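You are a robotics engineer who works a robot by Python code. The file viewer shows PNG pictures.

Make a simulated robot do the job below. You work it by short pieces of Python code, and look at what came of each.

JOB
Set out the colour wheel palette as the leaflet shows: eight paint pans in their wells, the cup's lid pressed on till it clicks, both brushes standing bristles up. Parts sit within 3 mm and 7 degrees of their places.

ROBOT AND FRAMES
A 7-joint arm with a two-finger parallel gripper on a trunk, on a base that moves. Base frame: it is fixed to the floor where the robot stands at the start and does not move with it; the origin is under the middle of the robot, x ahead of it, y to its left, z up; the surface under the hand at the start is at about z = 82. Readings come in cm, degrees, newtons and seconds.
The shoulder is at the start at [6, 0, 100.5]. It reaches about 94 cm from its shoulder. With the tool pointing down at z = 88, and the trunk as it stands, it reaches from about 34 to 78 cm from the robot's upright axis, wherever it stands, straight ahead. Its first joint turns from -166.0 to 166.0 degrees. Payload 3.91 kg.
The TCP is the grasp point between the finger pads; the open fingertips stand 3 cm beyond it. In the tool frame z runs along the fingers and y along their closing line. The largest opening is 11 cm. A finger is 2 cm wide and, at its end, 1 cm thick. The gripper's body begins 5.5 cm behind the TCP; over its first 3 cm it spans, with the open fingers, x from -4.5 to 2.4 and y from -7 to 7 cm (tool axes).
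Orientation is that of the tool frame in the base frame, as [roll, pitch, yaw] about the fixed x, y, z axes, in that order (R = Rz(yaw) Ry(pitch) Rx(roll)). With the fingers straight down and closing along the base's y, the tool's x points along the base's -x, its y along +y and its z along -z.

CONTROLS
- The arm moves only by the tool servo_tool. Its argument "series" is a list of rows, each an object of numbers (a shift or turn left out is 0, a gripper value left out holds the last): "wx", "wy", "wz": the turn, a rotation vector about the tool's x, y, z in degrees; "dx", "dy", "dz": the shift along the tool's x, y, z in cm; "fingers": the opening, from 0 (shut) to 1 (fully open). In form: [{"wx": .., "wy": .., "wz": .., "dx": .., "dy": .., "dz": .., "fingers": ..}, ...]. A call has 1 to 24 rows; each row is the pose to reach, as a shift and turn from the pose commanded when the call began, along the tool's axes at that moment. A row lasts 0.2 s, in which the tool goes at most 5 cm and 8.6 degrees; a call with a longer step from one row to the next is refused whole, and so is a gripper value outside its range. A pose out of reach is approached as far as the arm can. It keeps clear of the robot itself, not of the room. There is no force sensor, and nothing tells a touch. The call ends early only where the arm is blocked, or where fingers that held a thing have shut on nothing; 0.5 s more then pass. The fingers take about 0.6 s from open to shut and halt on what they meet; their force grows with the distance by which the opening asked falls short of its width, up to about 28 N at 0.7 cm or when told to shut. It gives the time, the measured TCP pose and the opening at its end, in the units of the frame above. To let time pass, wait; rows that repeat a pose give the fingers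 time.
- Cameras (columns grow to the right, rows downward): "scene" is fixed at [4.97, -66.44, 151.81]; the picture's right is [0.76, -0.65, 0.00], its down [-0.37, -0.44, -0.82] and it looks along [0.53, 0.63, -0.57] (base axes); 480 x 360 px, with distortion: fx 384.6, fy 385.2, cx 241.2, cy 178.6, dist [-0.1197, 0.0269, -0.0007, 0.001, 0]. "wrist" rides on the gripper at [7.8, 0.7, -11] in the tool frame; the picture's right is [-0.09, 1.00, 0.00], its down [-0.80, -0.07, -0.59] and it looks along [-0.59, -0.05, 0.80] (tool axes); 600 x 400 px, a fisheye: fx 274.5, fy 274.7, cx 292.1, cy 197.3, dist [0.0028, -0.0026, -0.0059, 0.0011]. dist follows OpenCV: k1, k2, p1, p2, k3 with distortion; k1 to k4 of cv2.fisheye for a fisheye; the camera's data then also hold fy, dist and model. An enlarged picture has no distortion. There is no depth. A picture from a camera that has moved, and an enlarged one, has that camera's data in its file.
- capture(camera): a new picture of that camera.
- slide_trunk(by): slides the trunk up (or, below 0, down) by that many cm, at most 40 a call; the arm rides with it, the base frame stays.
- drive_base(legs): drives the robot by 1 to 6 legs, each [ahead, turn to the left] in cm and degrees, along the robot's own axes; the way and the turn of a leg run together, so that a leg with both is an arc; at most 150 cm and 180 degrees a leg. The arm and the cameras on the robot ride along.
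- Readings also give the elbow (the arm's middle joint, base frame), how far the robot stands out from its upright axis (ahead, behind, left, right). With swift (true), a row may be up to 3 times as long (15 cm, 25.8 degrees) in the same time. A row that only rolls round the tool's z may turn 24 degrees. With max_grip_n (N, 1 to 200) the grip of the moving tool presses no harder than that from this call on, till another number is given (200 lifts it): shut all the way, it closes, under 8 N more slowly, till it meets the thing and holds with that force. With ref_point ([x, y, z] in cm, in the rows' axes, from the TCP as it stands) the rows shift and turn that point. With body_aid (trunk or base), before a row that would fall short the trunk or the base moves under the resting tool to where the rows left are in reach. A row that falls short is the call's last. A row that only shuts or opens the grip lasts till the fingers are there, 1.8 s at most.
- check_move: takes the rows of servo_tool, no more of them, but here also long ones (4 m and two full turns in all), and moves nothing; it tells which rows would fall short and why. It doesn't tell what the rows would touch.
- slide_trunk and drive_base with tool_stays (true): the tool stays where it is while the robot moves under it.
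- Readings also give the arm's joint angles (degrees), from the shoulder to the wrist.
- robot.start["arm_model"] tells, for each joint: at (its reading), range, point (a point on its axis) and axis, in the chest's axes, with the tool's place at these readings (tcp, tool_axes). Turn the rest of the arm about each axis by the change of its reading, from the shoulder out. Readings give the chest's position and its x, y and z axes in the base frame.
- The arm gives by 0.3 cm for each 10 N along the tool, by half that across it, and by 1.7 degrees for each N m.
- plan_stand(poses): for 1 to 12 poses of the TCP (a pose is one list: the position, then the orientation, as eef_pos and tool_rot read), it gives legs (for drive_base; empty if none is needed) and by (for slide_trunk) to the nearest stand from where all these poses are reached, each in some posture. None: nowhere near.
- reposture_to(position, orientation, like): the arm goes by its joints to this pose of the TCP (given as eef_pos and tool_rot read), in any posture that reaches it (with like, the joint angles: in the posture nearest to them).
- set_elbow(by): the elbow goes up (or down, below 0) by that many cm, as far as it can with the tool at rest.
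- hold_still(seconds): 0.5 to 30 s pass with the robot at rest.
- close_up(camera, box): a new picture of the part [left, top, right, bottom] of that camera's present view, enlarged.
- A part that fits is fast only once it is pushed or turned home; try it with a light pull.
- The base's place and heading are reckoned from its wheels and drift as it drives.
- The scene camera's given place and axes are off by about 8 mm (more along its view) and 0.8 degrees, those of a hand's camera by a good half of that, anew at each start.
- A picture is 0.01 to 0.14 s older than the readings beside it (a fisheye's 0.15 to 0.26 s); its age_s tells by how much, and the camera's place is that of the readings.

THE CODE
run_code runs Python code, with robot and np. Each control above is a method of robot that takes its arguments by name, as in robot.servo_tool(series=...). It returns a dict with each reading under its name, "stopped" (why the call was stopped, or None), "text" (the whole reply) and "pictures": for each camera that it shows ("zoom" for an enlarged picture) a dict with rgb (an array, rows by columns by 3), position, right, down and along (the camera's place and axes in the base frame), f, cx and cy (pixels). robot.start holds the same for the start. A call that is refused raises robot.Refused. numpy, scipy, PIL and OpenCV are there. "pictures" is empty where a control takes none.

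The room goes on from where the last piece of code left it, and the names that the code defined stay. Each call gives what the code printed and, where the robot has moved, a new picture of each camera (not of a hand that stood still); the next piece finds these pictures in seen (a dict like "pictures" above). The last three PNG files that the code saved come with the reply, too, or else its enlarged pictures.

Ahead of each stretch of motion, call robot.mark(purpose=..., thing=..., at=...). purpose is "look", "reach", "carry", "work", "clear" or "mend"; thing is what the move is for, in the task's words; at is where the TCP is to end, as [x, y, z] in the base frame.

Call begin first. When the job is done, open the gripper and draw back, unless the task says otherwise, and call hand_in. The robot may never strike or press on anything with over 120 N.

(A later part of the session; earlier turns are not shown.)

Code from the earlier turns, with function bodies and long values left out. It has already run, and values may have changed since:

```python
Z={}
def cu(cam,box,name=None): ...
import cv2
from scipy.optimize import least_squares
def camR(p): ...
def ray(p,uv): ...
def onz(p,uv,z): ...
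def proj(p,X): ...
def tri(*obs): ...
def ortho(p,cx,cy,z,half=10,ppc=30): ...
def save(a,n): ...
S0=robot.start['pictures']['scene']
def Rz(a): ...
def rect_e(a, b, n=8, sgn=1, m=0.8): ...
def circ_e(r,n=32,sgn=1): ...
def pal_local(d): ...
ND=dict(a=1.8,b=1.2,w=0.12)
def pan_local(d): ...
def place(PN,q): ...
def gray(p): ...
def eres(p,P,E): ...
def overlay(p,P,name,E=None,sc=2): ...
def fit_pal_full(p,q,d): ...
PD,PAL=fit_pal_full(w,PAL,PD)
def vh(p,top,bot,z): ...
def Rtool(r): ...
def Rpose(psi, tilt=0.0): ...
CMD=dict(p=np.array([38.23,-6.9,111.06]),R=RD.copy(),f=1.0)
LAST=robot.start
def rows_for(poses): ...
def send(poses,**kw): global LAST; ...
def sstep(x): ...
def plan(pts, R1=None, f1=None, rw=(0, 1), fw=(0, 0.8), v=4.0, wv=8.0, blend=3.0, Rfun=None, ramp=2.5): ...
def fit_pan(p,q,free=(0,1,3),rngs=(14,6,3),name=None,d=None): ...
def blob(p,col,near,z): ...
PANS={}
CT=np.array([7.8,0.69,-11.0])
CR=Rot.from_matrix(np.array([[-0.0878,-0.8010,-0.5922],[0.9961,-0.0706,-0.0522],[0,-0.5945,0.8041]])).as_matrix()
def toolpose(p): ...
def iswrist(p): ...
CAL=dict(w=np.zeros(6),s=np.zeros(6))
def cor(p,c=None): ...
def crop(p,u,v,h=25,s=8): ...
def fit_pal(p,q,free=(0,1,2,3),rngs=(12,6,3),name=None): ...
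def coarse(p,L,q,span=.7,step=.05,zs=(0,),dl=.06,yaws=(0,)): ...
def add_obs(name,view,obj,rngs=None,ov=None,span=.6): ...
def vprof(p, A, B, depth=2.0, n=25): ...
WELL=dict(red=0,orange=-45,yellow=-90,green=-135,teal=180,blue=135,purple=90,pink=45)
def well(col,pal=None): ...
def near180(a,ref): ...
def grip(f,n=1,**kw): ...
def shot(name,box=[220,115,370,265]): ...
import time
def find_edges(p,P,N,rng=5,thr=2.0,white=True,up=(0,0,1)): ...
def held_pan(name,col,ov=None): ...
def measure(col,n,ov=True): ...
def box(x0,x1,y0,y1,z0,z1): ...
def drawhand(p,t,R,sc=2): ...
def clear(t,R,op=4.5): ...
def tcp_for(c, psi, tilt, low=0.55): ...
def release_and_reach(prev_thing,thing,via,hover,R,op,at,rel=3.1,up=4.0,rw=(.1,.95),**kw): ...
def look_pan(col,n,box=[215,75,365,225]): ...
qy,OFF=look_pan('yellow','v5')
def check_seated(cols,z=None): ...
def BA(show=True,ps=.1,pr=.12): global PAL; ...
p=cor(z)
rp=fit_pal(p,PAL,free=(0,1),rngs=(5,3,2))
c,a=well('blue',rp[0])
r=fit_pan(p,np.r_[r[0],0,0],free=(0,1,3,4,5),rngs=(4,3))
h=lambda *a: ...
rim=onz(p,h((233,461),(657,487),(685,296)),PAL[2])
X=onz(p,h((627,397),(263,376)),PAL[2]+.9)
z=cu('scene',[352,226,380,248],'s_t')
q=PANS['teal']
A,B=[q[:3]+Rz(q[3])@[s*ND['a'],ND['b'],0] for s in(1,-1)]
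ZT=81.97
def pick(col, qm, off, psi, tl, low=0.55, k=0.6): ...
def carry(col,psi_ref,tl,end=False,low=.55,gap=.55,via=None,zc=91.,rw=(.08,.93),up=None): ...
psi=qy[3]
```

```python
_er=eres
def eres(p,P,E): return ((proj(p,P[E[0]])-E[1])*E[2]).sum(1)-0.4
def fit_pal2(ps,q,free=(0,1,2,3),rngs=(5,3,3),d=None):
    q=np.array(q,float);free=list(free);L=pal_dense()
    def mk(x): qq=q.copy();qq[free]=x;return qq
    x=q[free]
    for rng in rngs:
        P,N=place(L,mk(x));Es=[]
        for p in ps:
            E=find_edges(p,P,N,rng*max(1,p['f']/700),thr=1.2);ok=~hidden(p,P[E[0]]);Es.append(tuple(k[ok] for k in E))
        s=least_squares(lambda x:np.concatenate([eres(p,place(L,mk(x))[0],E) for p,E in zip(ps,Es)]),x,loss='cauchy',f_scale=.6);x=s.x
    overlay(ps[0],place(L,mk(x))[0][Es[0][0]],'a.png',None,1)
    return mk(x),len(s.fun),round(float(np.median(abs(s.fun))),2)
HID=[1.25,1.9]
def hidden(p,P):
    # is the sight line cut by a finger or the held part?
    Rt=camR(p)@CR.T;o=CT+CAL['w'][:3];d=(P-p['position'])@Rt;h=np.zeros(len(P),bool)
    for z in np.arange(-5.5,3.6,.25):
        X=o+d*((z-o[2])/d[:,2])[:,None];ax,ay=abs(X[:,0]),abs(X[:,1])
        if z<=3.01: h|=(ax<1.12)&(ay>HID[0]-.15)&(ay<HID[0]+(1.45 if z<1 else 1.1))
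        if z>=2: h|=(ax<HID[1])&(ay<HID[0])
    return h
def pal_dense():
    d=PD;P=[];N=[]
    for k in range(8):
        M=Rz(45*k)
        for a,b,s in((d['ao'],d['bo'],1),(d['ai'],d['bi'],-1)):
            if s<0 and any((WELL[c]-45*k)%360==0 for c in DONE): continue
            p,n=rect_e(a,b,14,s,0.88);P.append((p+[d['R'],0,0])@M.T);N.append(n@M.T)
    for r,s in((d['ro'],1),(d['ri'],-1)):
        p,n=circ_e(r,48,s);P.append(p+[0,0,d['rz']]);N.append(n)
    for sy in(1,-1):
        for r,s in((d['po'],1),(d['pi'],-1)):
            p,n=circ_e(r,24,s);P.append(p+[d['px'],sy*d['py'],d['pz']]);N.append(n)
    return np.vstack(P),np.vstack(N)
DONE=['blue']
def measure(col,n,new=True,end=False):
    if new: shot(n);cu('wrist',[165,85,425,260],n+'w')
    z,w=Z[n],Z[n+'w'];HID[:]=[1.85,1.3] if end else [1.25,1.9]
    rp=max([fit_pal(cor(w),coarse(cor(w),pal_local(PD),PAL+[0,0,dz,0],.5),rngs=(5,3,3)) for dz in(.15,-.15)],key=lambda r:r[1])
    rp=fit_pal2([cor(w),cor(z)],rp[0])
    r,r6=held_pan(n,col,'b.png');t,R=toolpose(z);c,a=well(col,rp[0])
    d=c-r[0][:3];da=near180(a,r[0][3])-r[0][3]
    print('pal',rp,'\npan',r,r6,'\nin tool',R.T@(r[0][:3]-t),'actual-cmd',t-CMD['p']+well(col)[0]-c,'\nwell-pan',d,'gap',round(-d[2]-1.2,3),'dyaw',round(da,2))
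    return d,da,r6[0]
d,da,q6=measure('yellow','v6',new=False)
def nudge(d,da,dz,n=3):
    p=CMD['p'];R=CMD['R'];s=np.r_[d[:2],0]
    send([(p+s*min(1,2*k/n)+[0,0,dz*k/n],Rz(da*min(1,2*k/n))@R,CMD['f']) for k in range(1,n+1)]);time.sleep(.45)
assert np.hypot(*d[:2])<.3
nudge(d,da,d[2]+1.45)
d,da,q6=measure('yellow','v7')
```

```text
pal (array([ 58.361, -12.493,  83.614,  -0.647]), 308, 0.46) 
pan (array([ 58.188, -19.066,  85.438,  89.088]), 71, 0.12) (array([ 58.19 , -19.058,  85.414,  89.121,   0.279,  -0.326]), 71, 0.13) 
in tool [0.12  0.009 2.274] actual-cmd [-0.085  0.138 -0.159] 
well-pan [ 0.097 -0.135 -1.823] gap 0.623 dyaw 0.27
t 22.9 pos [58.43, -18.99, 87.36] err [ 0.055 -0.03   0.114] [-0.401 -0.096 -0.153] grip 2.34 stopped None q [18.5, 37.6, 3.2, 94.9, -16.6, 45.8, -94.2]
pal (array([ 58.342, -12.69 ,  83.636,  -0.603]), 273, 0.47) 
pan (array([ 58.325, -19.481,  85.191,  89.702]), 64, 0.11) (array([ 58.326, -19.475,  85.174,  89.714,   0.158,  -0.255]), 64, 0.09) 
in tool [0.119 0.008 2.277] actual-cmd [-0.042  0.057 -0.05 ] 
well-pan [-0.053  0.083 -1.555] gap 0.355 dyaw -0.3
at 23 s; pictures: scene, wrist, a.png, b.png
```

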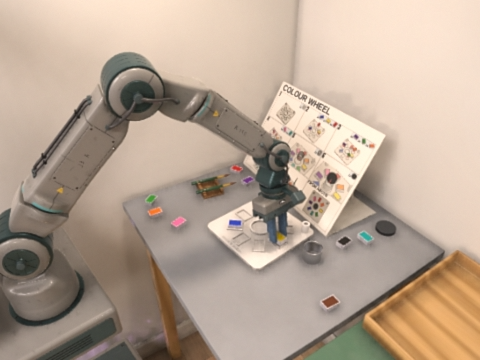

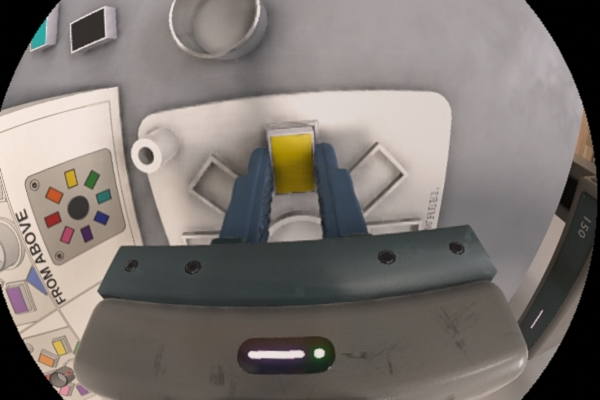

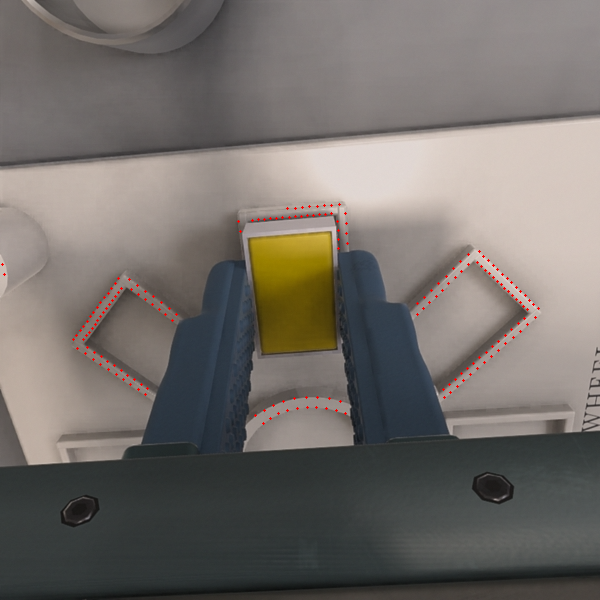

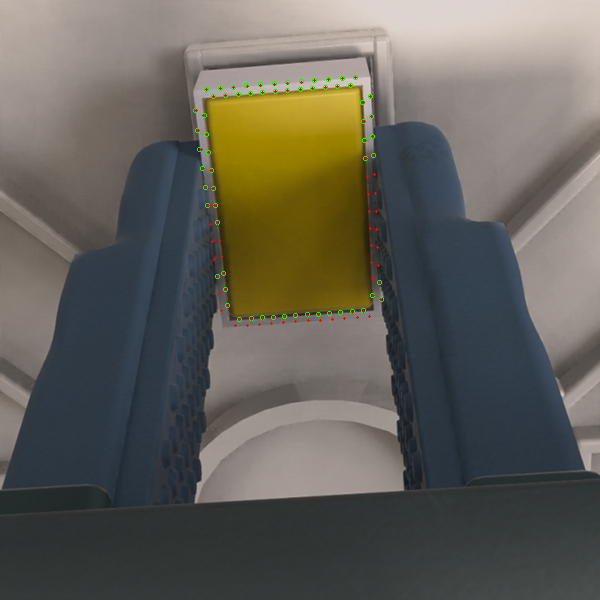

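```python
nudge(.55*d,0,d[2]+.92,n=4)
d,da,q6=measure('yellow','v8')
```

```text
t 23.9 pos [58.45, -18.91, 86.83] err [0.105 0.004 0.219] [-0.199  0.1   -0.188] grip 2.34 stopped None q [18.5, 38.2, 3.2, 94.8, -16.7, 45.4, -94.0]
pal (array([ 58.306, -12.648,  83.634,  -0.672]), 265, 0.48) 
pan (array([ 58.269, -19.357,  84.735,  89.548]), 64, 0.12) (array([ 58.271, -19.348,  84.708,  89.519,  -0.025,  -0.386]), 65, 0.07) 
in tool [0.124 0.008 2.267] actual-cmd [-0.022  0.09   0.121] 
well-pan [-0.042  0.001 -1.1  ] gap -0.1 dyaw -0.22
at 24 s; pictures: scene, wrist, a.png, b.png
```

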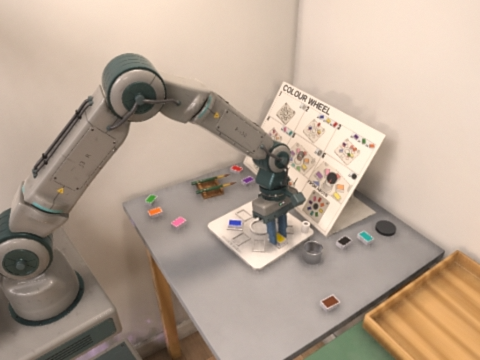

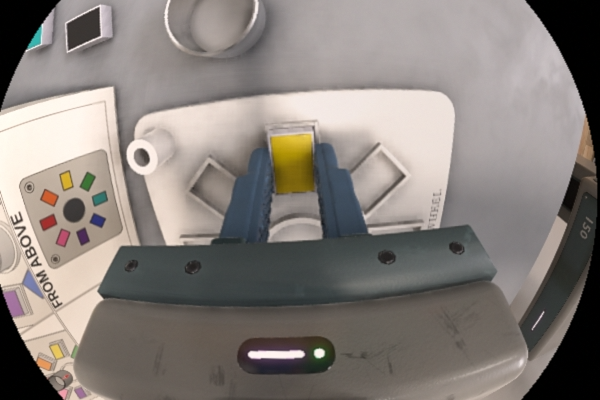

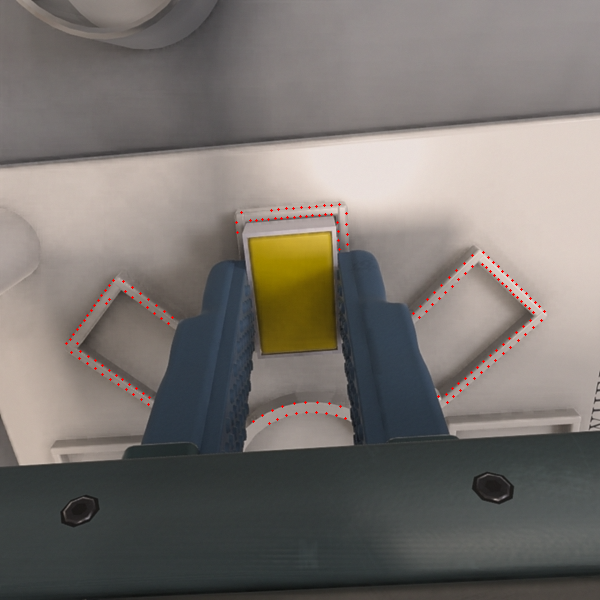

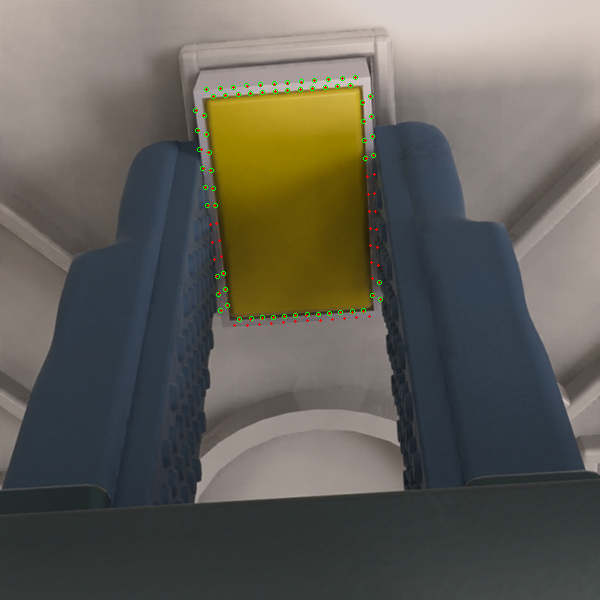

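```python
nudge(0*d,0,-.18,n=2)
d,da,q6=measure('yellow','v9')
z=cu('scene',[262,220,298,247],'s_y');save(cv2.resize(z['rgb'],None,fx=1.5,fy=1.5,interpolation=cv2.INTER_CUBIC),'a.png')
cu('wrist',[150,0,280,80],'v9cup');cu('wrist',[110,115,185,190],'v9post');
```

```text
t 24.6 pos [58.44, -18.91, 86.83] err [0.095 0.004 0.399] [-0.2    0.001 -0.17 ] grip 2.34 stopped None q [18.5, 38.2, 3.2, 94.9, -16.7, 45.3, -94.0]
pal (array([ 58.305, -12.647,  83.714,  -0.659]), 260, 0.52) 
pan (array([ 58.262, -19.364,  84.737,  89.553]), 68, 0.14) (array([ 58.264, -19.353,  84.703,  89.531,  -0.066,  -0.486]), 68, 0.08) 
in tool [0.123 0.009 2.268] actual-cmd [-0.033  0.082  0.223] 
well-pan [-0.034  0.009 -1.023] gap -0.177 dyaw -0.21
at 25 s; pictures: scene, wrist, b.png, a.png
```

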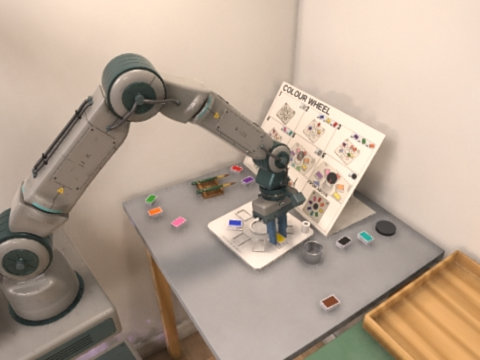

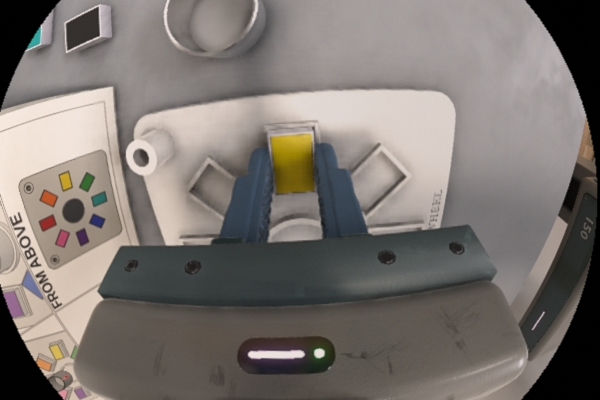

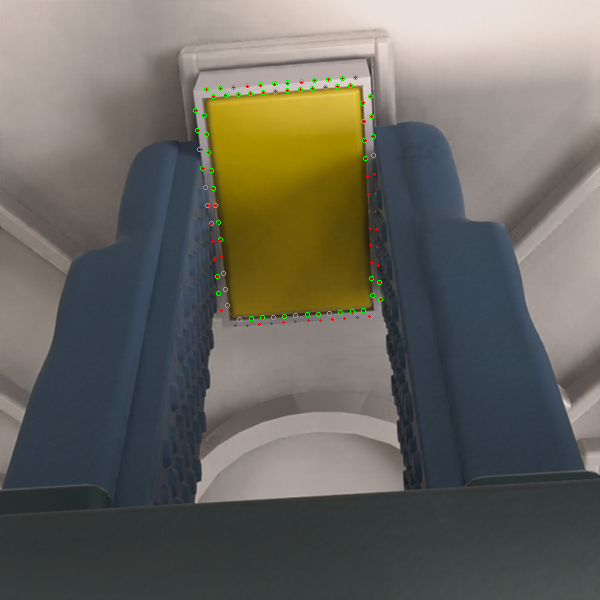

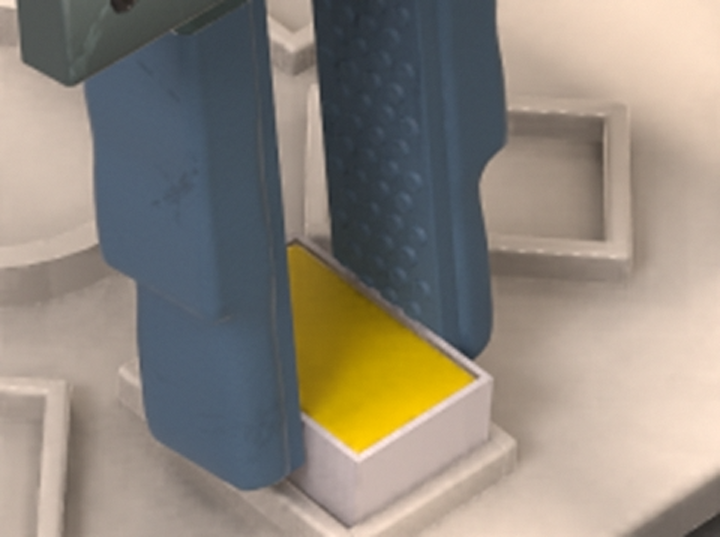

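```python
def release_and_reach(prev_thing,thing,via,hover,R,op,at,rel=3.1,up=4.0,rw=(.1,.95),ease=0.,minc=.8,**kw):
    p=CMD['p'].copy()
    pl=plan([p+[0,0,up]]+via+[hover],R,op/11,rw=rw,fw=(.2,.7),blend=2.2,ramp=3)
    cl=np.array([clear(a,b,max(op,rel)) for a,b,c in pl]).min(0);print('rows',len(pl),'min clear',cl);assert cl.min()>minc
    tx=robot.check_move(series=rows_for(pl[::-1][::2][::-1]+[(np.array(at),R,.3)]))['text'];assert tx.startswith('every row'),tx
    robot.mark(purpose='clear',thing=prev_thing,at=(p+[0,0,up]).tolist())
    send([(p+[0,0,ease],CMD['R'],rel/11)]*(2 if ease else 1))
    pl=plan([p+[0,0,up]]+via+[hover],R,op/11,rw=rw,fw=(.2,.7),blend=2.2,ramp=3)
    robot.mark(purpose='reach',thing=thing,at=list(map(float,at)))
    send(pl,**kw);time.sleep(.45)
def check_seated(cols):
    global PAL
    z=cu('scene',[226,200,298,254],'s');p=cor(z);save(z['rgb'],'a.png');rp=fit_pal(p,PAL,free=(0,1,3),rngs=(5,3,2));print('palette',rp,'moved',rp[0]-PAL)
    for col in cols:
        c,a=well(col,rp[0]);q=np.r_[c+[0,0,.9],a]
        try: r=fit_pan(p,q,rngs=(4,3,2));print(col,r[0]-q,r[1:])
        except Exception as e: print(col,'not seen')
q=PANS['red'];psi=q[3]+180;g=tcp_for([q[0],q[1],ZT],psi,10,.6)
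release_and_reach('yellow paint pan','red paint pan',[g+[-.8,-.5,6]],g+[0,0,2.4],Rpose(psi,10),3.8,g,up=5,ease=.25)
DONE.append('yellow')
qm,OFF=look_pan('red','v10');check_seated(DONE)
```

```text
rows 14 min clear [2.855 2.252]
t 25.2 pos [58.31, -19.08, 86.56] err [-0.035 -0.166 -0.121] [-0.1    0.001 -0.27 ] grip 3.11 stopped None q [18.6, 38.2, 3.2, 95.2, -16.7, 45.0, -94.0]
t 28.4 pos [72.39, 12.96, 87.96] err [ 0.299 -0.107 -0.138] [-0.123  0.067 -0.016] grip 3.82 stopped None q [-0.5, 58.4, 17.4, 54.5, -5.2, 69.5, -94.3]
red (array([ 71.943,  13.652,  83.252, -73.83 ]), 96, 0.15) prior [ 71.947  13.568  83.17  -73.867] read-cmd [ 0.231 -0.129 -0.039]
palette (array([ 58.331, -12.674,  83.422,  -0.61 ]), 159, 0.16) moved [-0.01  -0.037  0.    -0.015]
blue [0.009 0.078 0.    0.056] (51, 0.13)
numpy/_core/fromnumeric.py:3860: RuntimeWarning: Mean of empty slice.
  return _methods._mean(a, axis=axis, dtype=dtype,
numpy/_core/_methods.py:144: RuntimeWarning: invalid value encountered in scalar divide
  ret = ret.dtype.type(ret / rcount)
yellow [0. 0. 0. 0.] (0, nan)
at 28 s; pictures: scene, wrist, b.png, a.png
```

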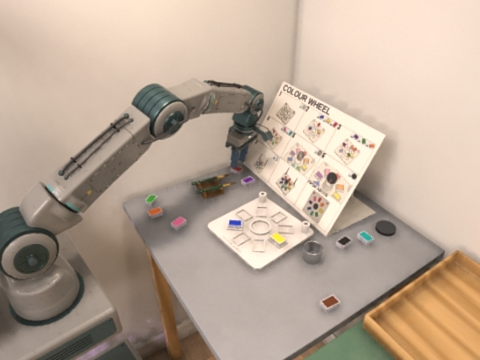

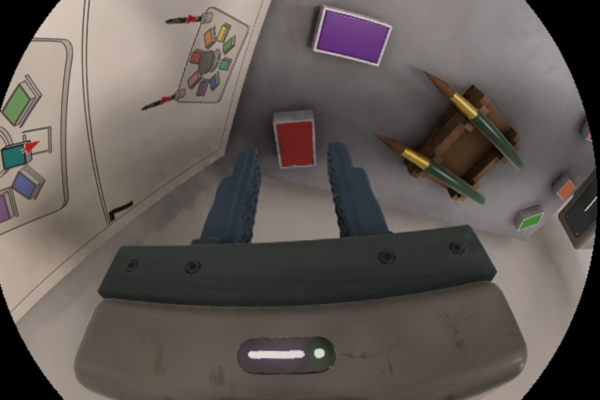

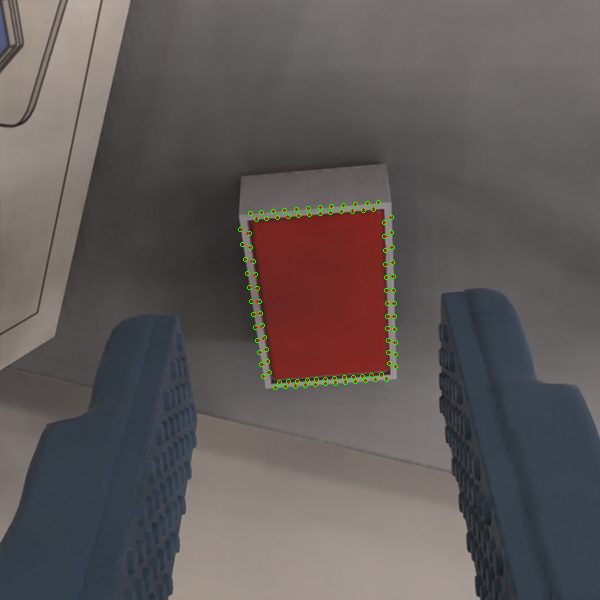

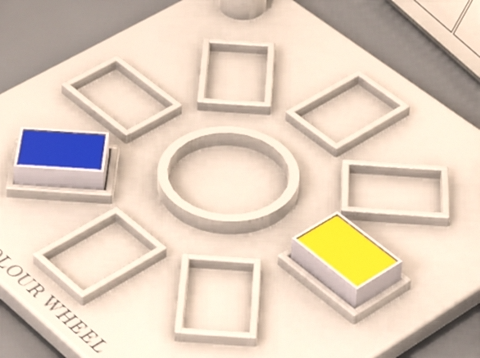

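```python
def iswrist(p): return np.linalg.norm(np.array(p['position'])-S0['position'])>8
check_seated(DONE)
p=cor(Z['v10']);A,B=[qm[:3]+Rz(qm[3])@[1.8,s*1.2,0] for s in(1,-1)];print('pan height',vprof(p,A,B))
z=cu('wrist',[300,0,405,80],'v10p');add_obs('v10p',10,'purple');add_obs('v10',10,'red')
z=cu('wrist',[365,55,535,220],'v10br');save(z['rgb'],'b.png')
```

```text
palette (array([ 58.33 , -12.664,  83.422,  -0.657]), 415, 0.17) moved [-0.011 -0.027  0.    -0.062]
blue [0.007 0.067 0.    0.071] (92, 0.13)
yellow [ 0.098  0.023  0.    -0.34 ] (96, 0.19)
pan height [(-0.17, 12.8), (0.01, -4.1), (1.22, -4.5), (1.37, 0.7)]
v10p purple (array([70.505,  6.289, 83.254,  0.42 ]), 96, 0.15) 96
v10 red (array([ 71.943,  13.652,  83.252, -73.83 ]), 96, 0.15) 96
at 28 s; pictures: a.png, b.png
```

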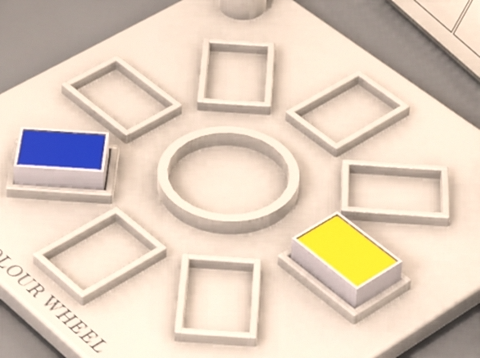

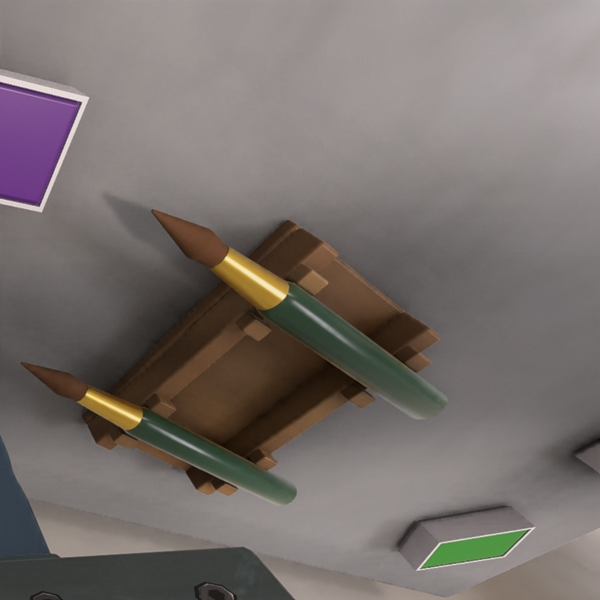

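```python
pick('red',qm,OFF,qm[3]+180,10,.62)
carry('red',0,10,low=.55,gap=.5,zc=91.5,rw=(.12,.95))
d,da,q6=measure('red','v11')
```

```text
t 29.6 pos [72.01, 13.11, 85.92] err [ 0.059 -0.086  0.129] [-0.123  0.067 -0.052] grip 3.82 stopped None q [-0.5, 59.5, 17.3, 56.2, -5.4, 66.7, -94.2]
t 30.7 pos [72.04, 13.14, 85.89] err [ 0.089 -0.056  0.099] [-0.123  0.067 -0.052] grip 2.32 stopped None q [-0.6, 59.6, 17.2, 56.1, -5.5, 66.8, -94.2]
rows 19 min clear [2.744 1.931]
t 34.9 pos [64.52, -12.67, 87.66] err [-0.009  0.032  0.06 ] [-0.002 -0.3    0.295] grip 2.34 stopped None q [6.1, 39.7, -10.0, 90.5, 13.2, 40.9, -22.1]
pal (array([ 58.393, -12.563,  83.386,  -0.65 ]), 497, 0.32) 
pan (array([ 64.976, -12.56 ,  85.303,  -0.807]), 74, 0.3) (array([ 65.04 , -12.562,  85.224,  -0.79 ,  -0.053,  -0.599]), 74, 0.13) 
in tool [-0.067 -0.002  2.484] actual-cmd [-0.108  0.078  0.173] 
well-pan [ 0.125 -0.079 -1.918] gap 0.718 dyaw 0.16
at 35 s; pictures: scene, wrist, a.png, b.png
```

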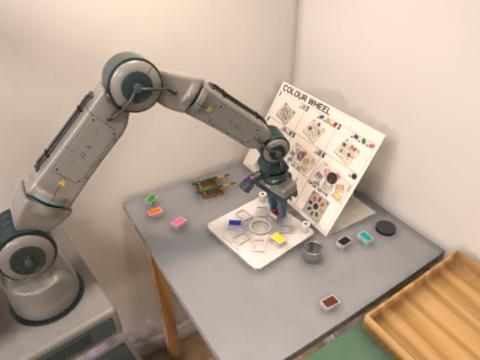

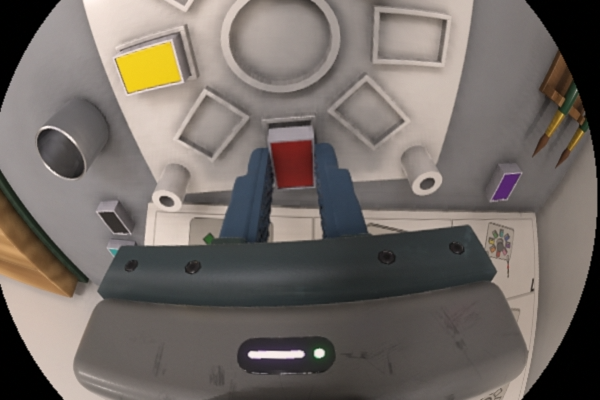

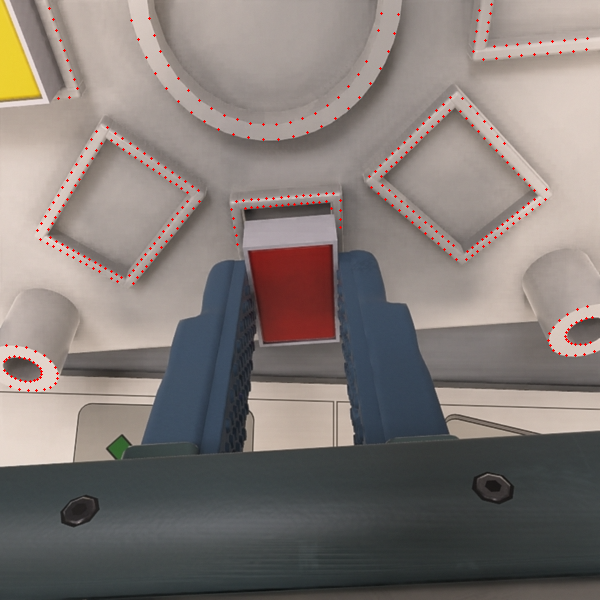

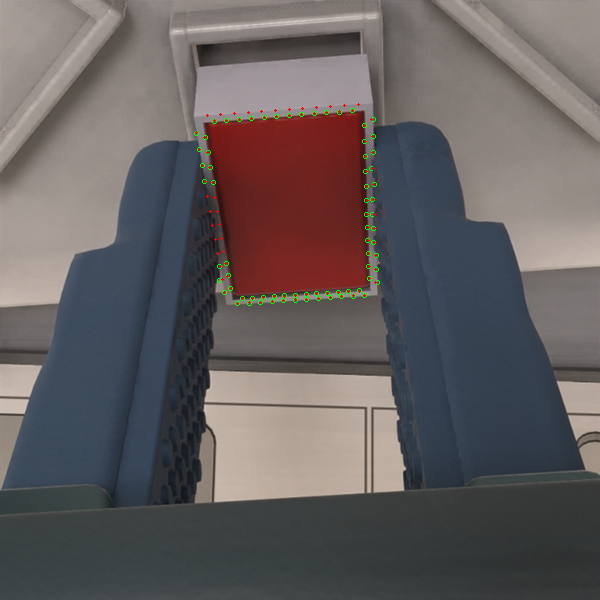

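```python
def measure(col,n,new=True,end=False):
    if new: shot(n);cu('wrist',[165,70,425,260],n+'w')
    z,w=Z[n],Z[n+'w'];HID[:]=[1.85,1.3] if end else [1.25,1.9]
    rp=max([fit_pal(cor(w),coarse(cor(w),pal_local(PD),PAL+[0,0,dz,0],.4),rngs=(5,3,3)) for dz in(.15,-.15)],key=lambda r:r[1])
    rp=fit_pal2([cor(w),cor(z)],rp[0])
    r,r6=held_pan(n,col,'b.png');t,R=toolpose(z);c,a=well(col,rp[0]);q=r6[0]
    d=c-q[:3];da=near180(a,q[3])-q[3]
    print('pal',rp,'pan',r6,'\nin tool',R.T@(q[:3]-t),'actual-cmd',t-CMD['p']+well(col)[0]-c,'\n  WELL-PAN',d,'dyaw',round(da,2))
    return d,da,q
def seat(col,n,d,da,end=False):
    assert np.hypot(*d[:2])<.4
    nudge(.75*d,.5*da,d[2]+1.52)
    d,da,q=measure(col,n+'a',end=end)
    assert np.abs(d[:2]).max()<.14
    nudge(.55*d,0,d[2]+.9,n=4)
    return measure(col,n+'b',end=end)
d,da,q6=measure('red','v11',new=False)
d,da,q6=seat('red','v12',d,da)
```

```text
pal (array([ 58.393, -12.563,  83.386,  -0.65 ]), 497, 0.32) pan (array([ 65.04 , -12.562,  85.224,  -0.79 ,  -0.053,  -0.599]), 74, 0.13) 
in tool [-0.117 -0.004  2.574] actual-cmd [-0.108  0.078  0.173] 
  WELL-PAN [ 0.06  -0.077 -1.839] dyaw 0.14
t 35.8 pos [64.5, -12.75, 87.27] err [-0.074  0.01  -0.011] [-0.002 -0.3    0.225] grip 2.34 stopped None q [6.3, 40.3, -9.8, 90.4, 13.3, 40.4, -22.3]
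pal (array([ 58.46 , -12.655,  83.466,  -0.638]), 506, 0.35) pan (array([ 65.184, -12.733,  84.855,  -0.717,  -0.101,  -0.805]), 72, 0.23) 
in tool [-0.118 -0.004  2.572] actual-cmd [-0.081  0.056  0.041] 
  WELL-PAN [-0.016  0.004 -1.39 ] dyaw 0.08
t 36.7 pos [64.59, -12.69, 87.05] err [0.025 0.068 0.259] [-0.101 -0.299  0.207] grip 2.34 stopped None q [6.2, 40.7, -9.8, 90.4, 13.3, 40.1, -22.3]
pal (array([ 58.398, -12.594,  83.408,  -0.653]), 501, 0.4) pan (array([ 65.176, -12.625,  84.346,  -0.715,  -0.036,  -0.72 ]), 73, 0.15) 
in tool [-0.12  -0.004  2.581] actual-cmd [-0.023  0.107  0.087] 
  WELL-PAN [-0.07  -0.046 -0.938] dyaw 0.06
at 37 s; pictures: scene, wrist, a.png, b.png
```

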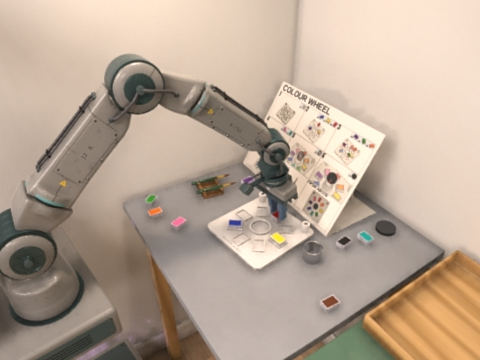

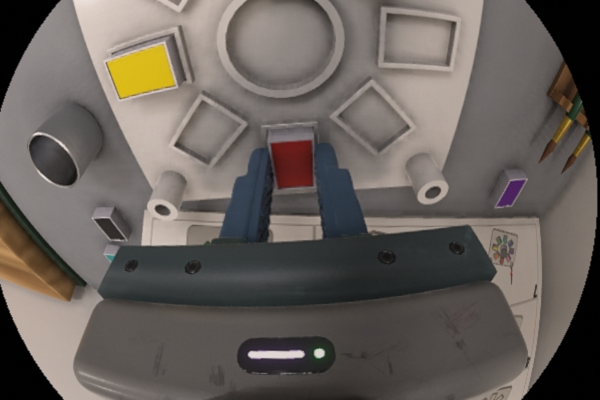

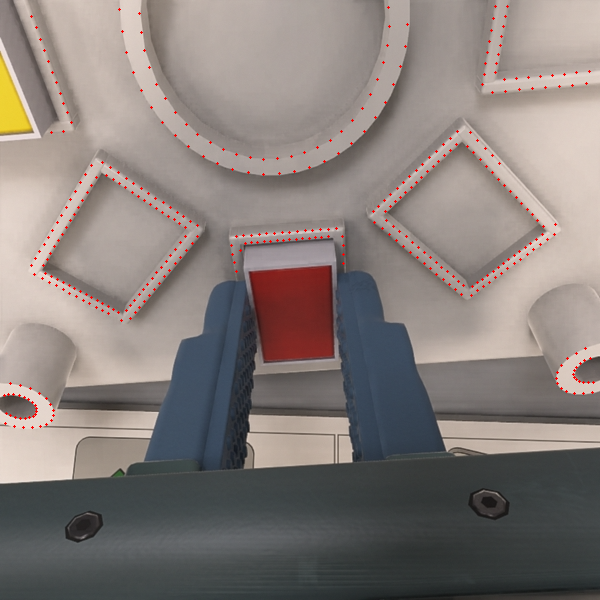

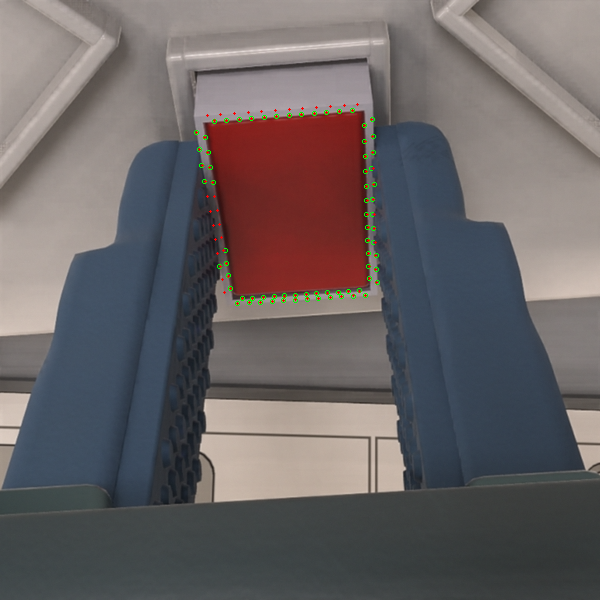

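```python
cu('wrist',[15,90,115,195],'v12cup')
q=PANS['purple'];psi=q[3];g=tcp_for([q[0],q[1],ZT],psi,0,.6)
release_and_reach('red paint pan','purple paint pan',[g+[0,0,5.5]],g+[0,0,2.2],Rpose(psi,0),3.8,g,up=4.5)
DONE.append('red')
qm,OFF=look_pan('purple','v13');check_seated(DONE)
```

```text
rows 10 min clear [7.662 3.806]
t 37.5 pos [64.57, -12.71, 86.63] err [ 0.005  0.048 -0.161] [-0.101 -0.299  0.207] grip 3.13 stopped None q [6.3, 40.8, -9.7, 90.5, 13.3, 39.9, -22.3]
t 39.9 pos [70.54, 6.03, 87.81] err [ 0.035 -0.196  0.04 ] [0.1   0.001 0.018] grip 3.7 stopped None q [-10.8, 51.8, -10.3, 66.2, 9.2, 62.7, -0.3]
purple (array([70.526,  6.095, 83.09 ,  0.338]), 96, 0.09) prior [70.505  6.226 83.17   0.382] read-cmd [ 0.05  -0.228  0.113]
palette (array([ 58.331, -12.664,  83.422,  -0.654]), 395, 0.17) moved [-0.01  -0.026  0.    -0.06 ]
blue [0.007 0.068 0.    0.092] (92, 0.13)
yellow [ 0.098  0.023  0.    -0.345] (96, 0.19)
red [0.113 0.103 0.    0.005] (96, 0.13)
at 40 s; pictures: scene, wrist, b.png, a.png
```

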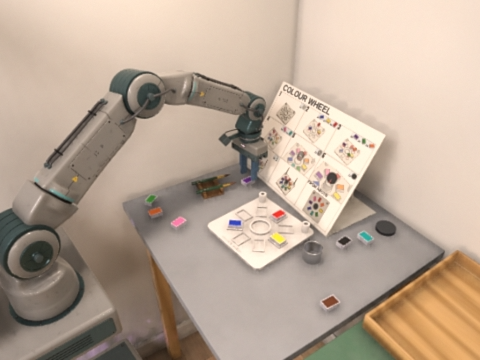

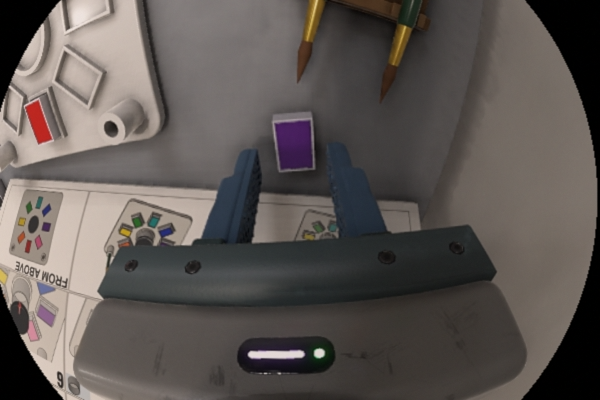

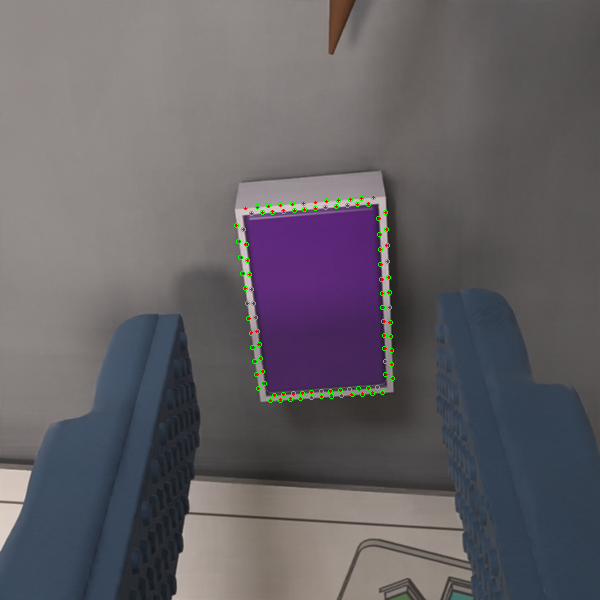

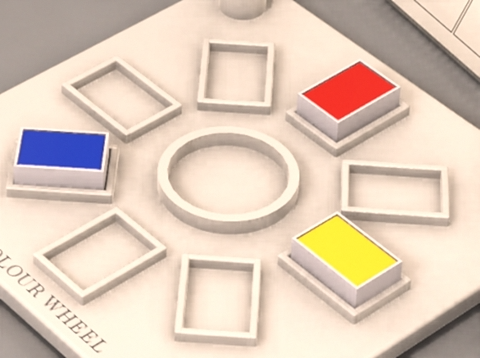

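```python
cu('wrist',[280,0,440,115],'v13br')
pick('purple',qm,OFF,qm[3],0,.58)
carry('purple',90,0,low=.55,gap=.55,zc=91.5,rw=(.15,.95))
d,da,q6=measure('purple','v14')
d,da,q6=seat('purple','v15',d,da)
```

```text
t 41.0 pos [70.47, 6.34, 85.53] err [-0.017  0.056  0.095] [0.1   0.001 0.162] grip 3.7 stopped None q [-10.8, 53.4, -10.0, 67.2, 9.4, 60.1, -0.4]
t 42.0 pos [70.49, 6.36, 85.58] err [0.003 0.076 0.145] [0.1   0.001 0.162] grip 2.36 stopped None q [-10.8, 53.4, -10.0, 67.1, 9.3, 60.2, -0.3]
rows 16 min clear [7.606 3.175]
t 45.6 pos [58.31, -6.07, 87.63] err [-0.101 -0.14   0.108] [-0.101 -0.099 -0.105] grip 2.32 stopped None q [12.2, 35.0, 7.7, 98.9, -6.4, 46.4, -90.7]
pal (array([ 58.308, -12.539,  83.524,  -0.628]), 394, 0.43) pan (array([ 57.792,  -9.597,  92.104, -35.879,  38.269, -54.746]), 14, 0.08) 
in tool [ 3.726  0.525 -4.412] actual-cmd [-0.022 -0.066  0.051] 
  WELL-PAN [ 0.589  3.766 -8.58 ] dyaw -54.75
Traceback (most recent call last):
  File "code41", line 6, in <module>
    d,da,q6=seat('purple','v15',d,da)
            ~~~~^^^^^^^^^^^^^^^^^^^^^
  File "code39", line 12, in seat
    assert np.hypot(*d[:2])<.4
           ^^^^^^^^^^^^^^^^^^^
AssertionError
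at 46 s; pictures: scene, wrist, a.png, b.png
```

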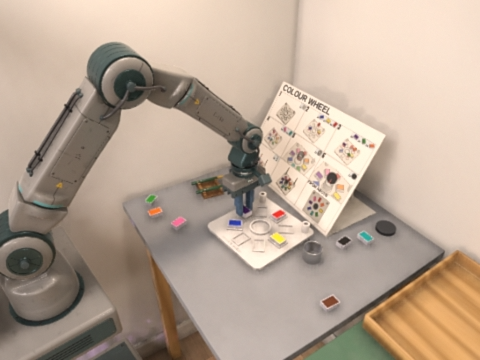

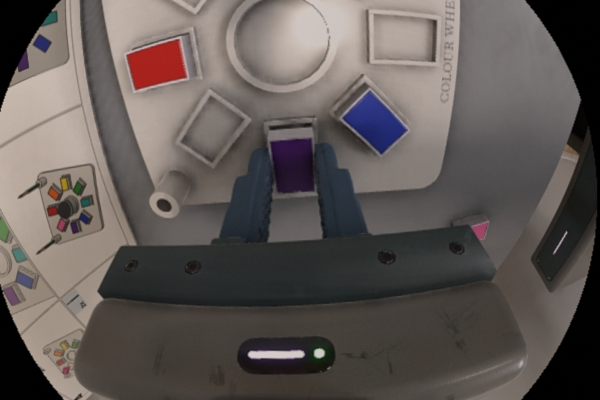

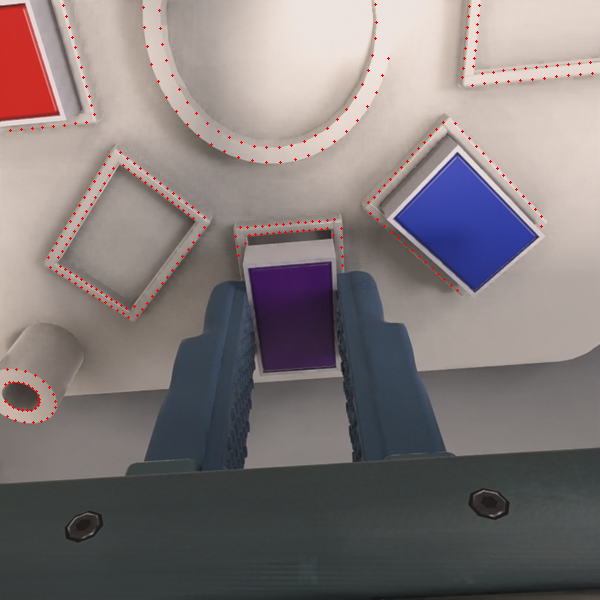

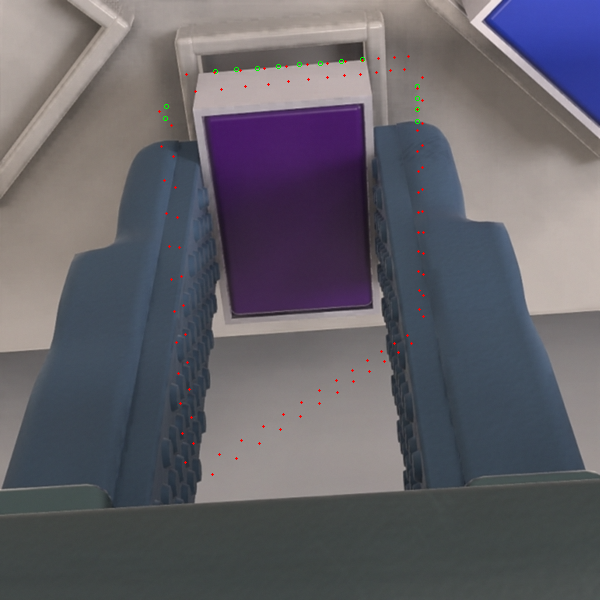

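```python
END=[False]
def held_pan(name,col,ov=None):
    p=cor(Z[name]);t,R=toolpose(Z[name]);c=t+R@[0,0,2.4];yaw=np.degrees(np.arctan2(R[1,1],R[0,1]))-(0 if END[0] else 90)
    q=coarse(p,pan_local(ND),np.r_[c,yaw],span=.4,step=.04,dl=.04)
    r=fit_pan(p,q,free=(0,1,2,3),rngs=(6,4,3))
    r6=fit_pan(p,np.r_[r[0],0,0],free=range(6),rngs=(4,3),name=ov)
    return r,r6
d,da,q6=measure('purple','v14',new=False)
d,da,q6=seat('purple','v15',d,da)
```

```text
pal (array([ 58.308, -12.539,  83.524,  -0.628]), 394, 0.43) pan (array([58.355, -5.817, 85.298, 89.331, -0.015, -0.667]), 63, 0.19) 
in tool [-0.09   0.004  2.378] actual-cmd [-0.022 -0.066  0.051] 
  WELL-PAN [ 0.026 -0.014 -1.773] dyaw 0.04
t 46.5 pos [58.69, -5.87, 87.35] err [0.26  0.07  0.082] [-0.1    0.001 -0.226] grip 2.32 stopped None q [12.1, 35.4, 7.7, 98.6, -6.4, 46.3, -90.6]
pal (array([ 58.288, -12.509,  83.552,  -0.634]), 404, 0.49) pan (array([58.428, -5.874, 85.081, 89.193, -0.085, -0.423]), 56, 0.2) 
in tool [-0.068  0.005  2.336] actual-cmd [ 0.048 -0.123  0.019] 
  WELL-PAN [-0.066  0.073 -1.529] dyaw 0.17
t 47.5 pos [58.49, -5.9, 86.6] err [ 0.096  0.    -0.039] [-0.101 -0.099 -0.126] grip 2.32 stopped None q [12.0, 35.9, 7.7, 99.0, -6.6, 45.4, -90.4]
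pal (array([ 58.322, -12.542,  83.573,  -0.49 ]), 360, 0.46) pan (array([58.41 , -5.784, 84.536, 89.268, -0.271, -0.466]), 61, 0.25) 
in tool [-0.068  0.004  2.336] actual-cmd [ 0.049 -0.041  0.081] 
  WELL-PAN [-0.031 -0.05  -0.963] dyaw 0.24
at 48 s; pictures: scene, wrist, a.png, b.png
```

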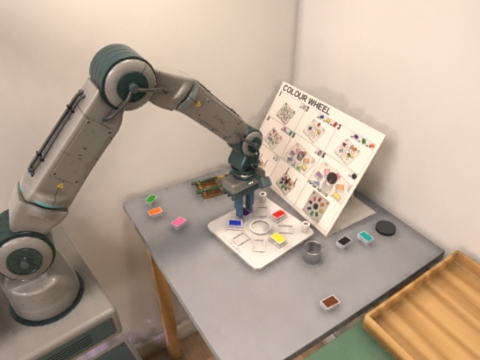

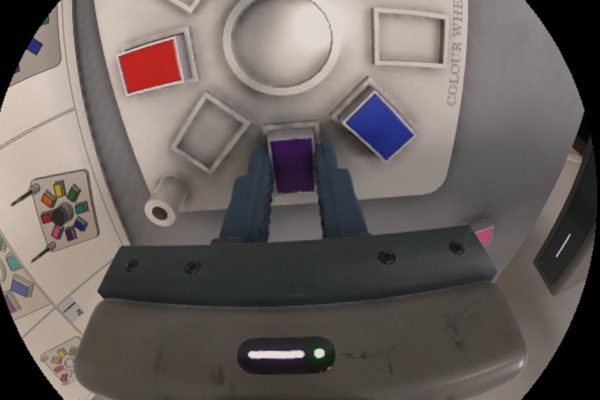

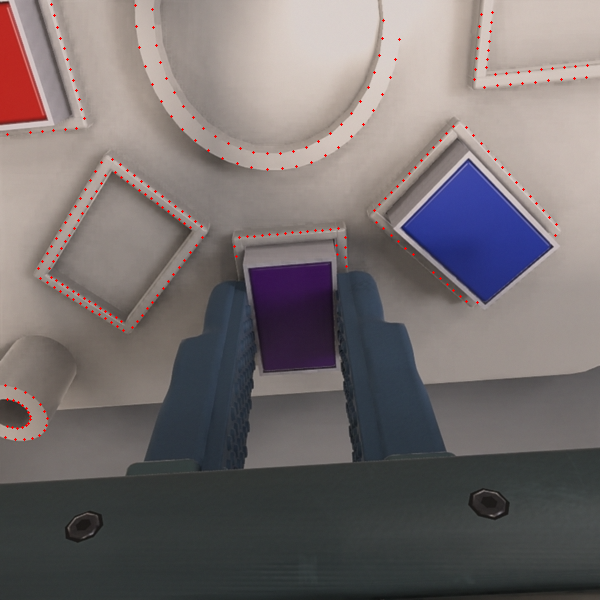

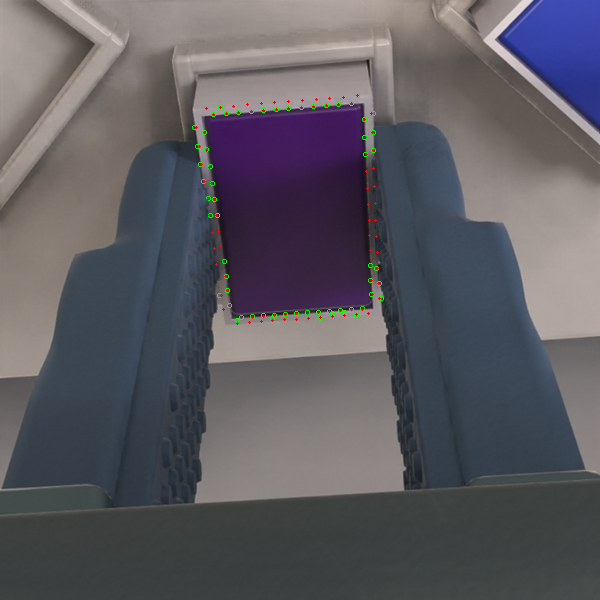

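```python
q=PANS['green'];psi=q[3];g=tcp_for([q[0],q[1],ZT],psi,15,.5)
release_and_reach('purple paint pan','green paint pan',[g+[0,-.5,5.2]],g+[0,0,2.3],Rpose(psi,15),3.8,g,up=4.5,rw=(.08,.8))
DONE.append('purple')
qm,OFF=look_pan('green','v16');check_seated(DONE);print(LAST['elbow'])
```

```text
rows 15 min clear [ 1.605 11.149]
t 48.1 pos [58.47, -5.94, 86.52] err [ 0.076 -0.04  -0.119] [ 0.     0.    -0.126] grip 3.13 stopped None q [12.1, 36.0, 7.7, 99.0, -6.5, 45.4, -90.5]
t 51.7 pos [41.65, 16.94, 88.0] err [ 0.169 -0.015  0.073] [ 0.011 -0.222 -0.229] grip 3.72 stopped None q [-24.9, 14.9, 0.2, 135.2, 2.7, 14.8, -5.9]
green (array([42.253, 17.345, 83.376, 28.142]), 96, 0.1) prior [42.163 17.326 83.17  28.603] read-cmd [0.147 0.099 0.118]
palette (array([ 58.332, -12.661,  83.422,  -0.657]), 377, 0.15) moved [-0.01  -0.024  0.    -0.062]
blue [0.007 0.065 0.    0.074] (92, 0.12)
yellow [ 0.097  0.02   0.    -0.35 ] (96, 0.19)
red [0.113 0.101 0.    0.025] (96, 0.16)
purple [ 0.079  0.071  0.    -0.195] (96, 0.07)
[17.95, 5.71, 136.36]
at 52 s; pictures: scene, wrist, b.png, a.png
```

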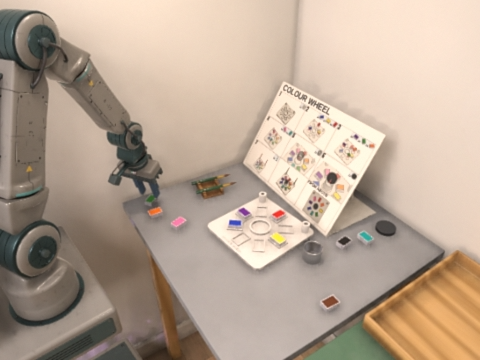

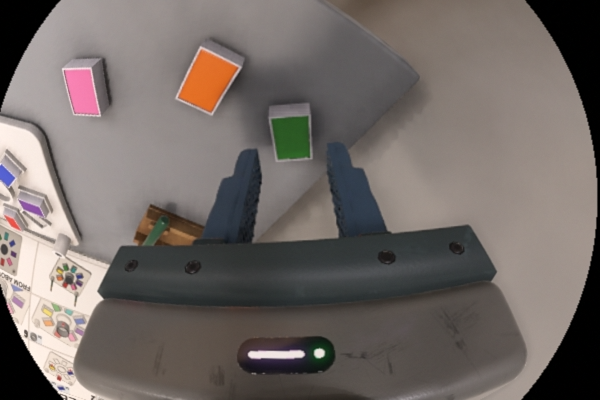

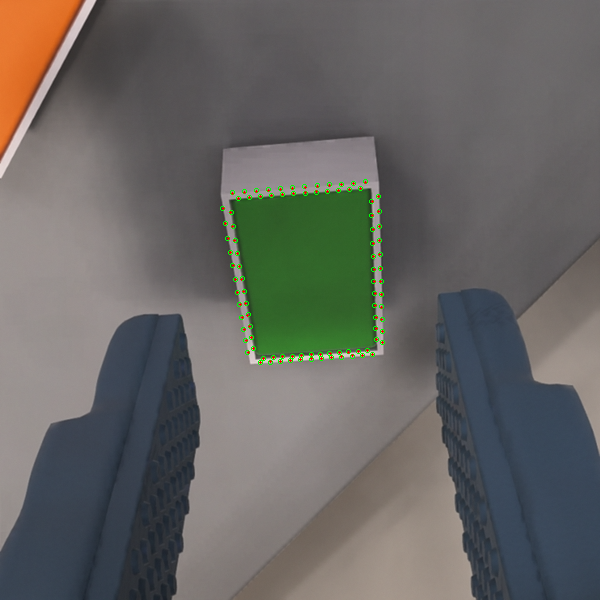

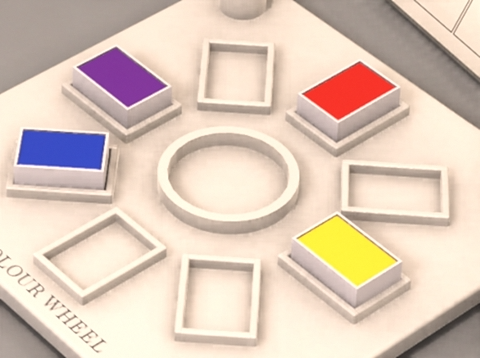

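```python
pick('green',qm,OFF,28.4,15,.47)
carry('green',45,15,low=.47,gap=.55,zc=90.5,rw=(.15,.95))
d,da,q6=measure('green','v17')
d,da,q6=seat('green','v18',d,da)
```

```text
t 52.7 pos [41.44, 17.0, 85.63] err [-0.006  0.091 -0.02 ] [-0.048  0.088  0.   ] grip 3.72 stopped None q [-24.6, 18.3, 0.6, 136.1, 3.0, 10.6, -6.1]
t 53.9 pos [41.43, 17.0, 85.62] err [-0.016  0.091 -0.03 ] [-0.085 -0.046 -0.026] grip 2.33 stopped None q [-24.7, 18.3, 0.5, 136.1, 2.9, 10.6, -6.0]
rows 14 min clear [ 1.646 14.716]
t 57.2 pos [53.06, -18.01, 87.52] err [ 0.066 -0.135 -0.078] [-0.138 -0.135  0.043] grip 2.33 stopped None q [30.5, 30.6, 4.8, 108.5, 19.4, 37.4, -86.2]
pal (array([ 58.5  , -12.512,  83.501,  -0.45 ]), 327, 0.33) pan (array([ 53.732, -17.487,  85.065,  44.084,  -0.293,  -0.409]), 79, 0.31) 
in tool [-0.137 -0.002  2.572] actual-cmd [-0.014 -0.278 -0.165] 
  WELL-PAN [-0.012  0.268 -1.564] dyaw 0.47
t 57.9 pos [53.14, -17.84, 87.44] err [ 0.155 -0.166 -0.114] [-0.138 -0.136 -0.19 ] grip 2.33 stopped None q [30.2, 30.5, 4.9, 108.8, 19.4, 37.1, -85.9]
pal (array([ 58.416, -12.623,  83.652,  -0.489]), 300, 0.32) pan (array([ 53.637, -17.204,  85.105,  44.093,  -0.254,  -0.405]), 84, 0.31) 
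in tool [-0.147 -0.003  2.589] actual-cmd [-0.02  -0.097 -0.217] 
  WELL-PAN [-0.004 -0.122 -1.453] dyaw 0.42
t 59.1 pos [53.13, -17.86, 87.03] err [ 0.147 -0.12   0.029] [-0.138 -0.136 -0.19 ] grip 2.33 stopped None q [30.4, 31.0, 5.0, 108.9, 19.5, 36.5, -86.1]
pal (array([ 58.316, -12.579,  83.543,  -0.507]), 310, 0.34) pan (array([ 53.566, -17.174,  84.597,  44.181,  -0.204,  -0.479]), 73, 0.32) 
in tool [-0.149 -0.003  2.591] actual-cmd [ 0.011 -0.048 -0.062] 
  WELL-PAN [-0.035 -0.106 -1.054] dyaw 0.31
at 59 s; pictures: scene, wrist, a.png, b.png
```

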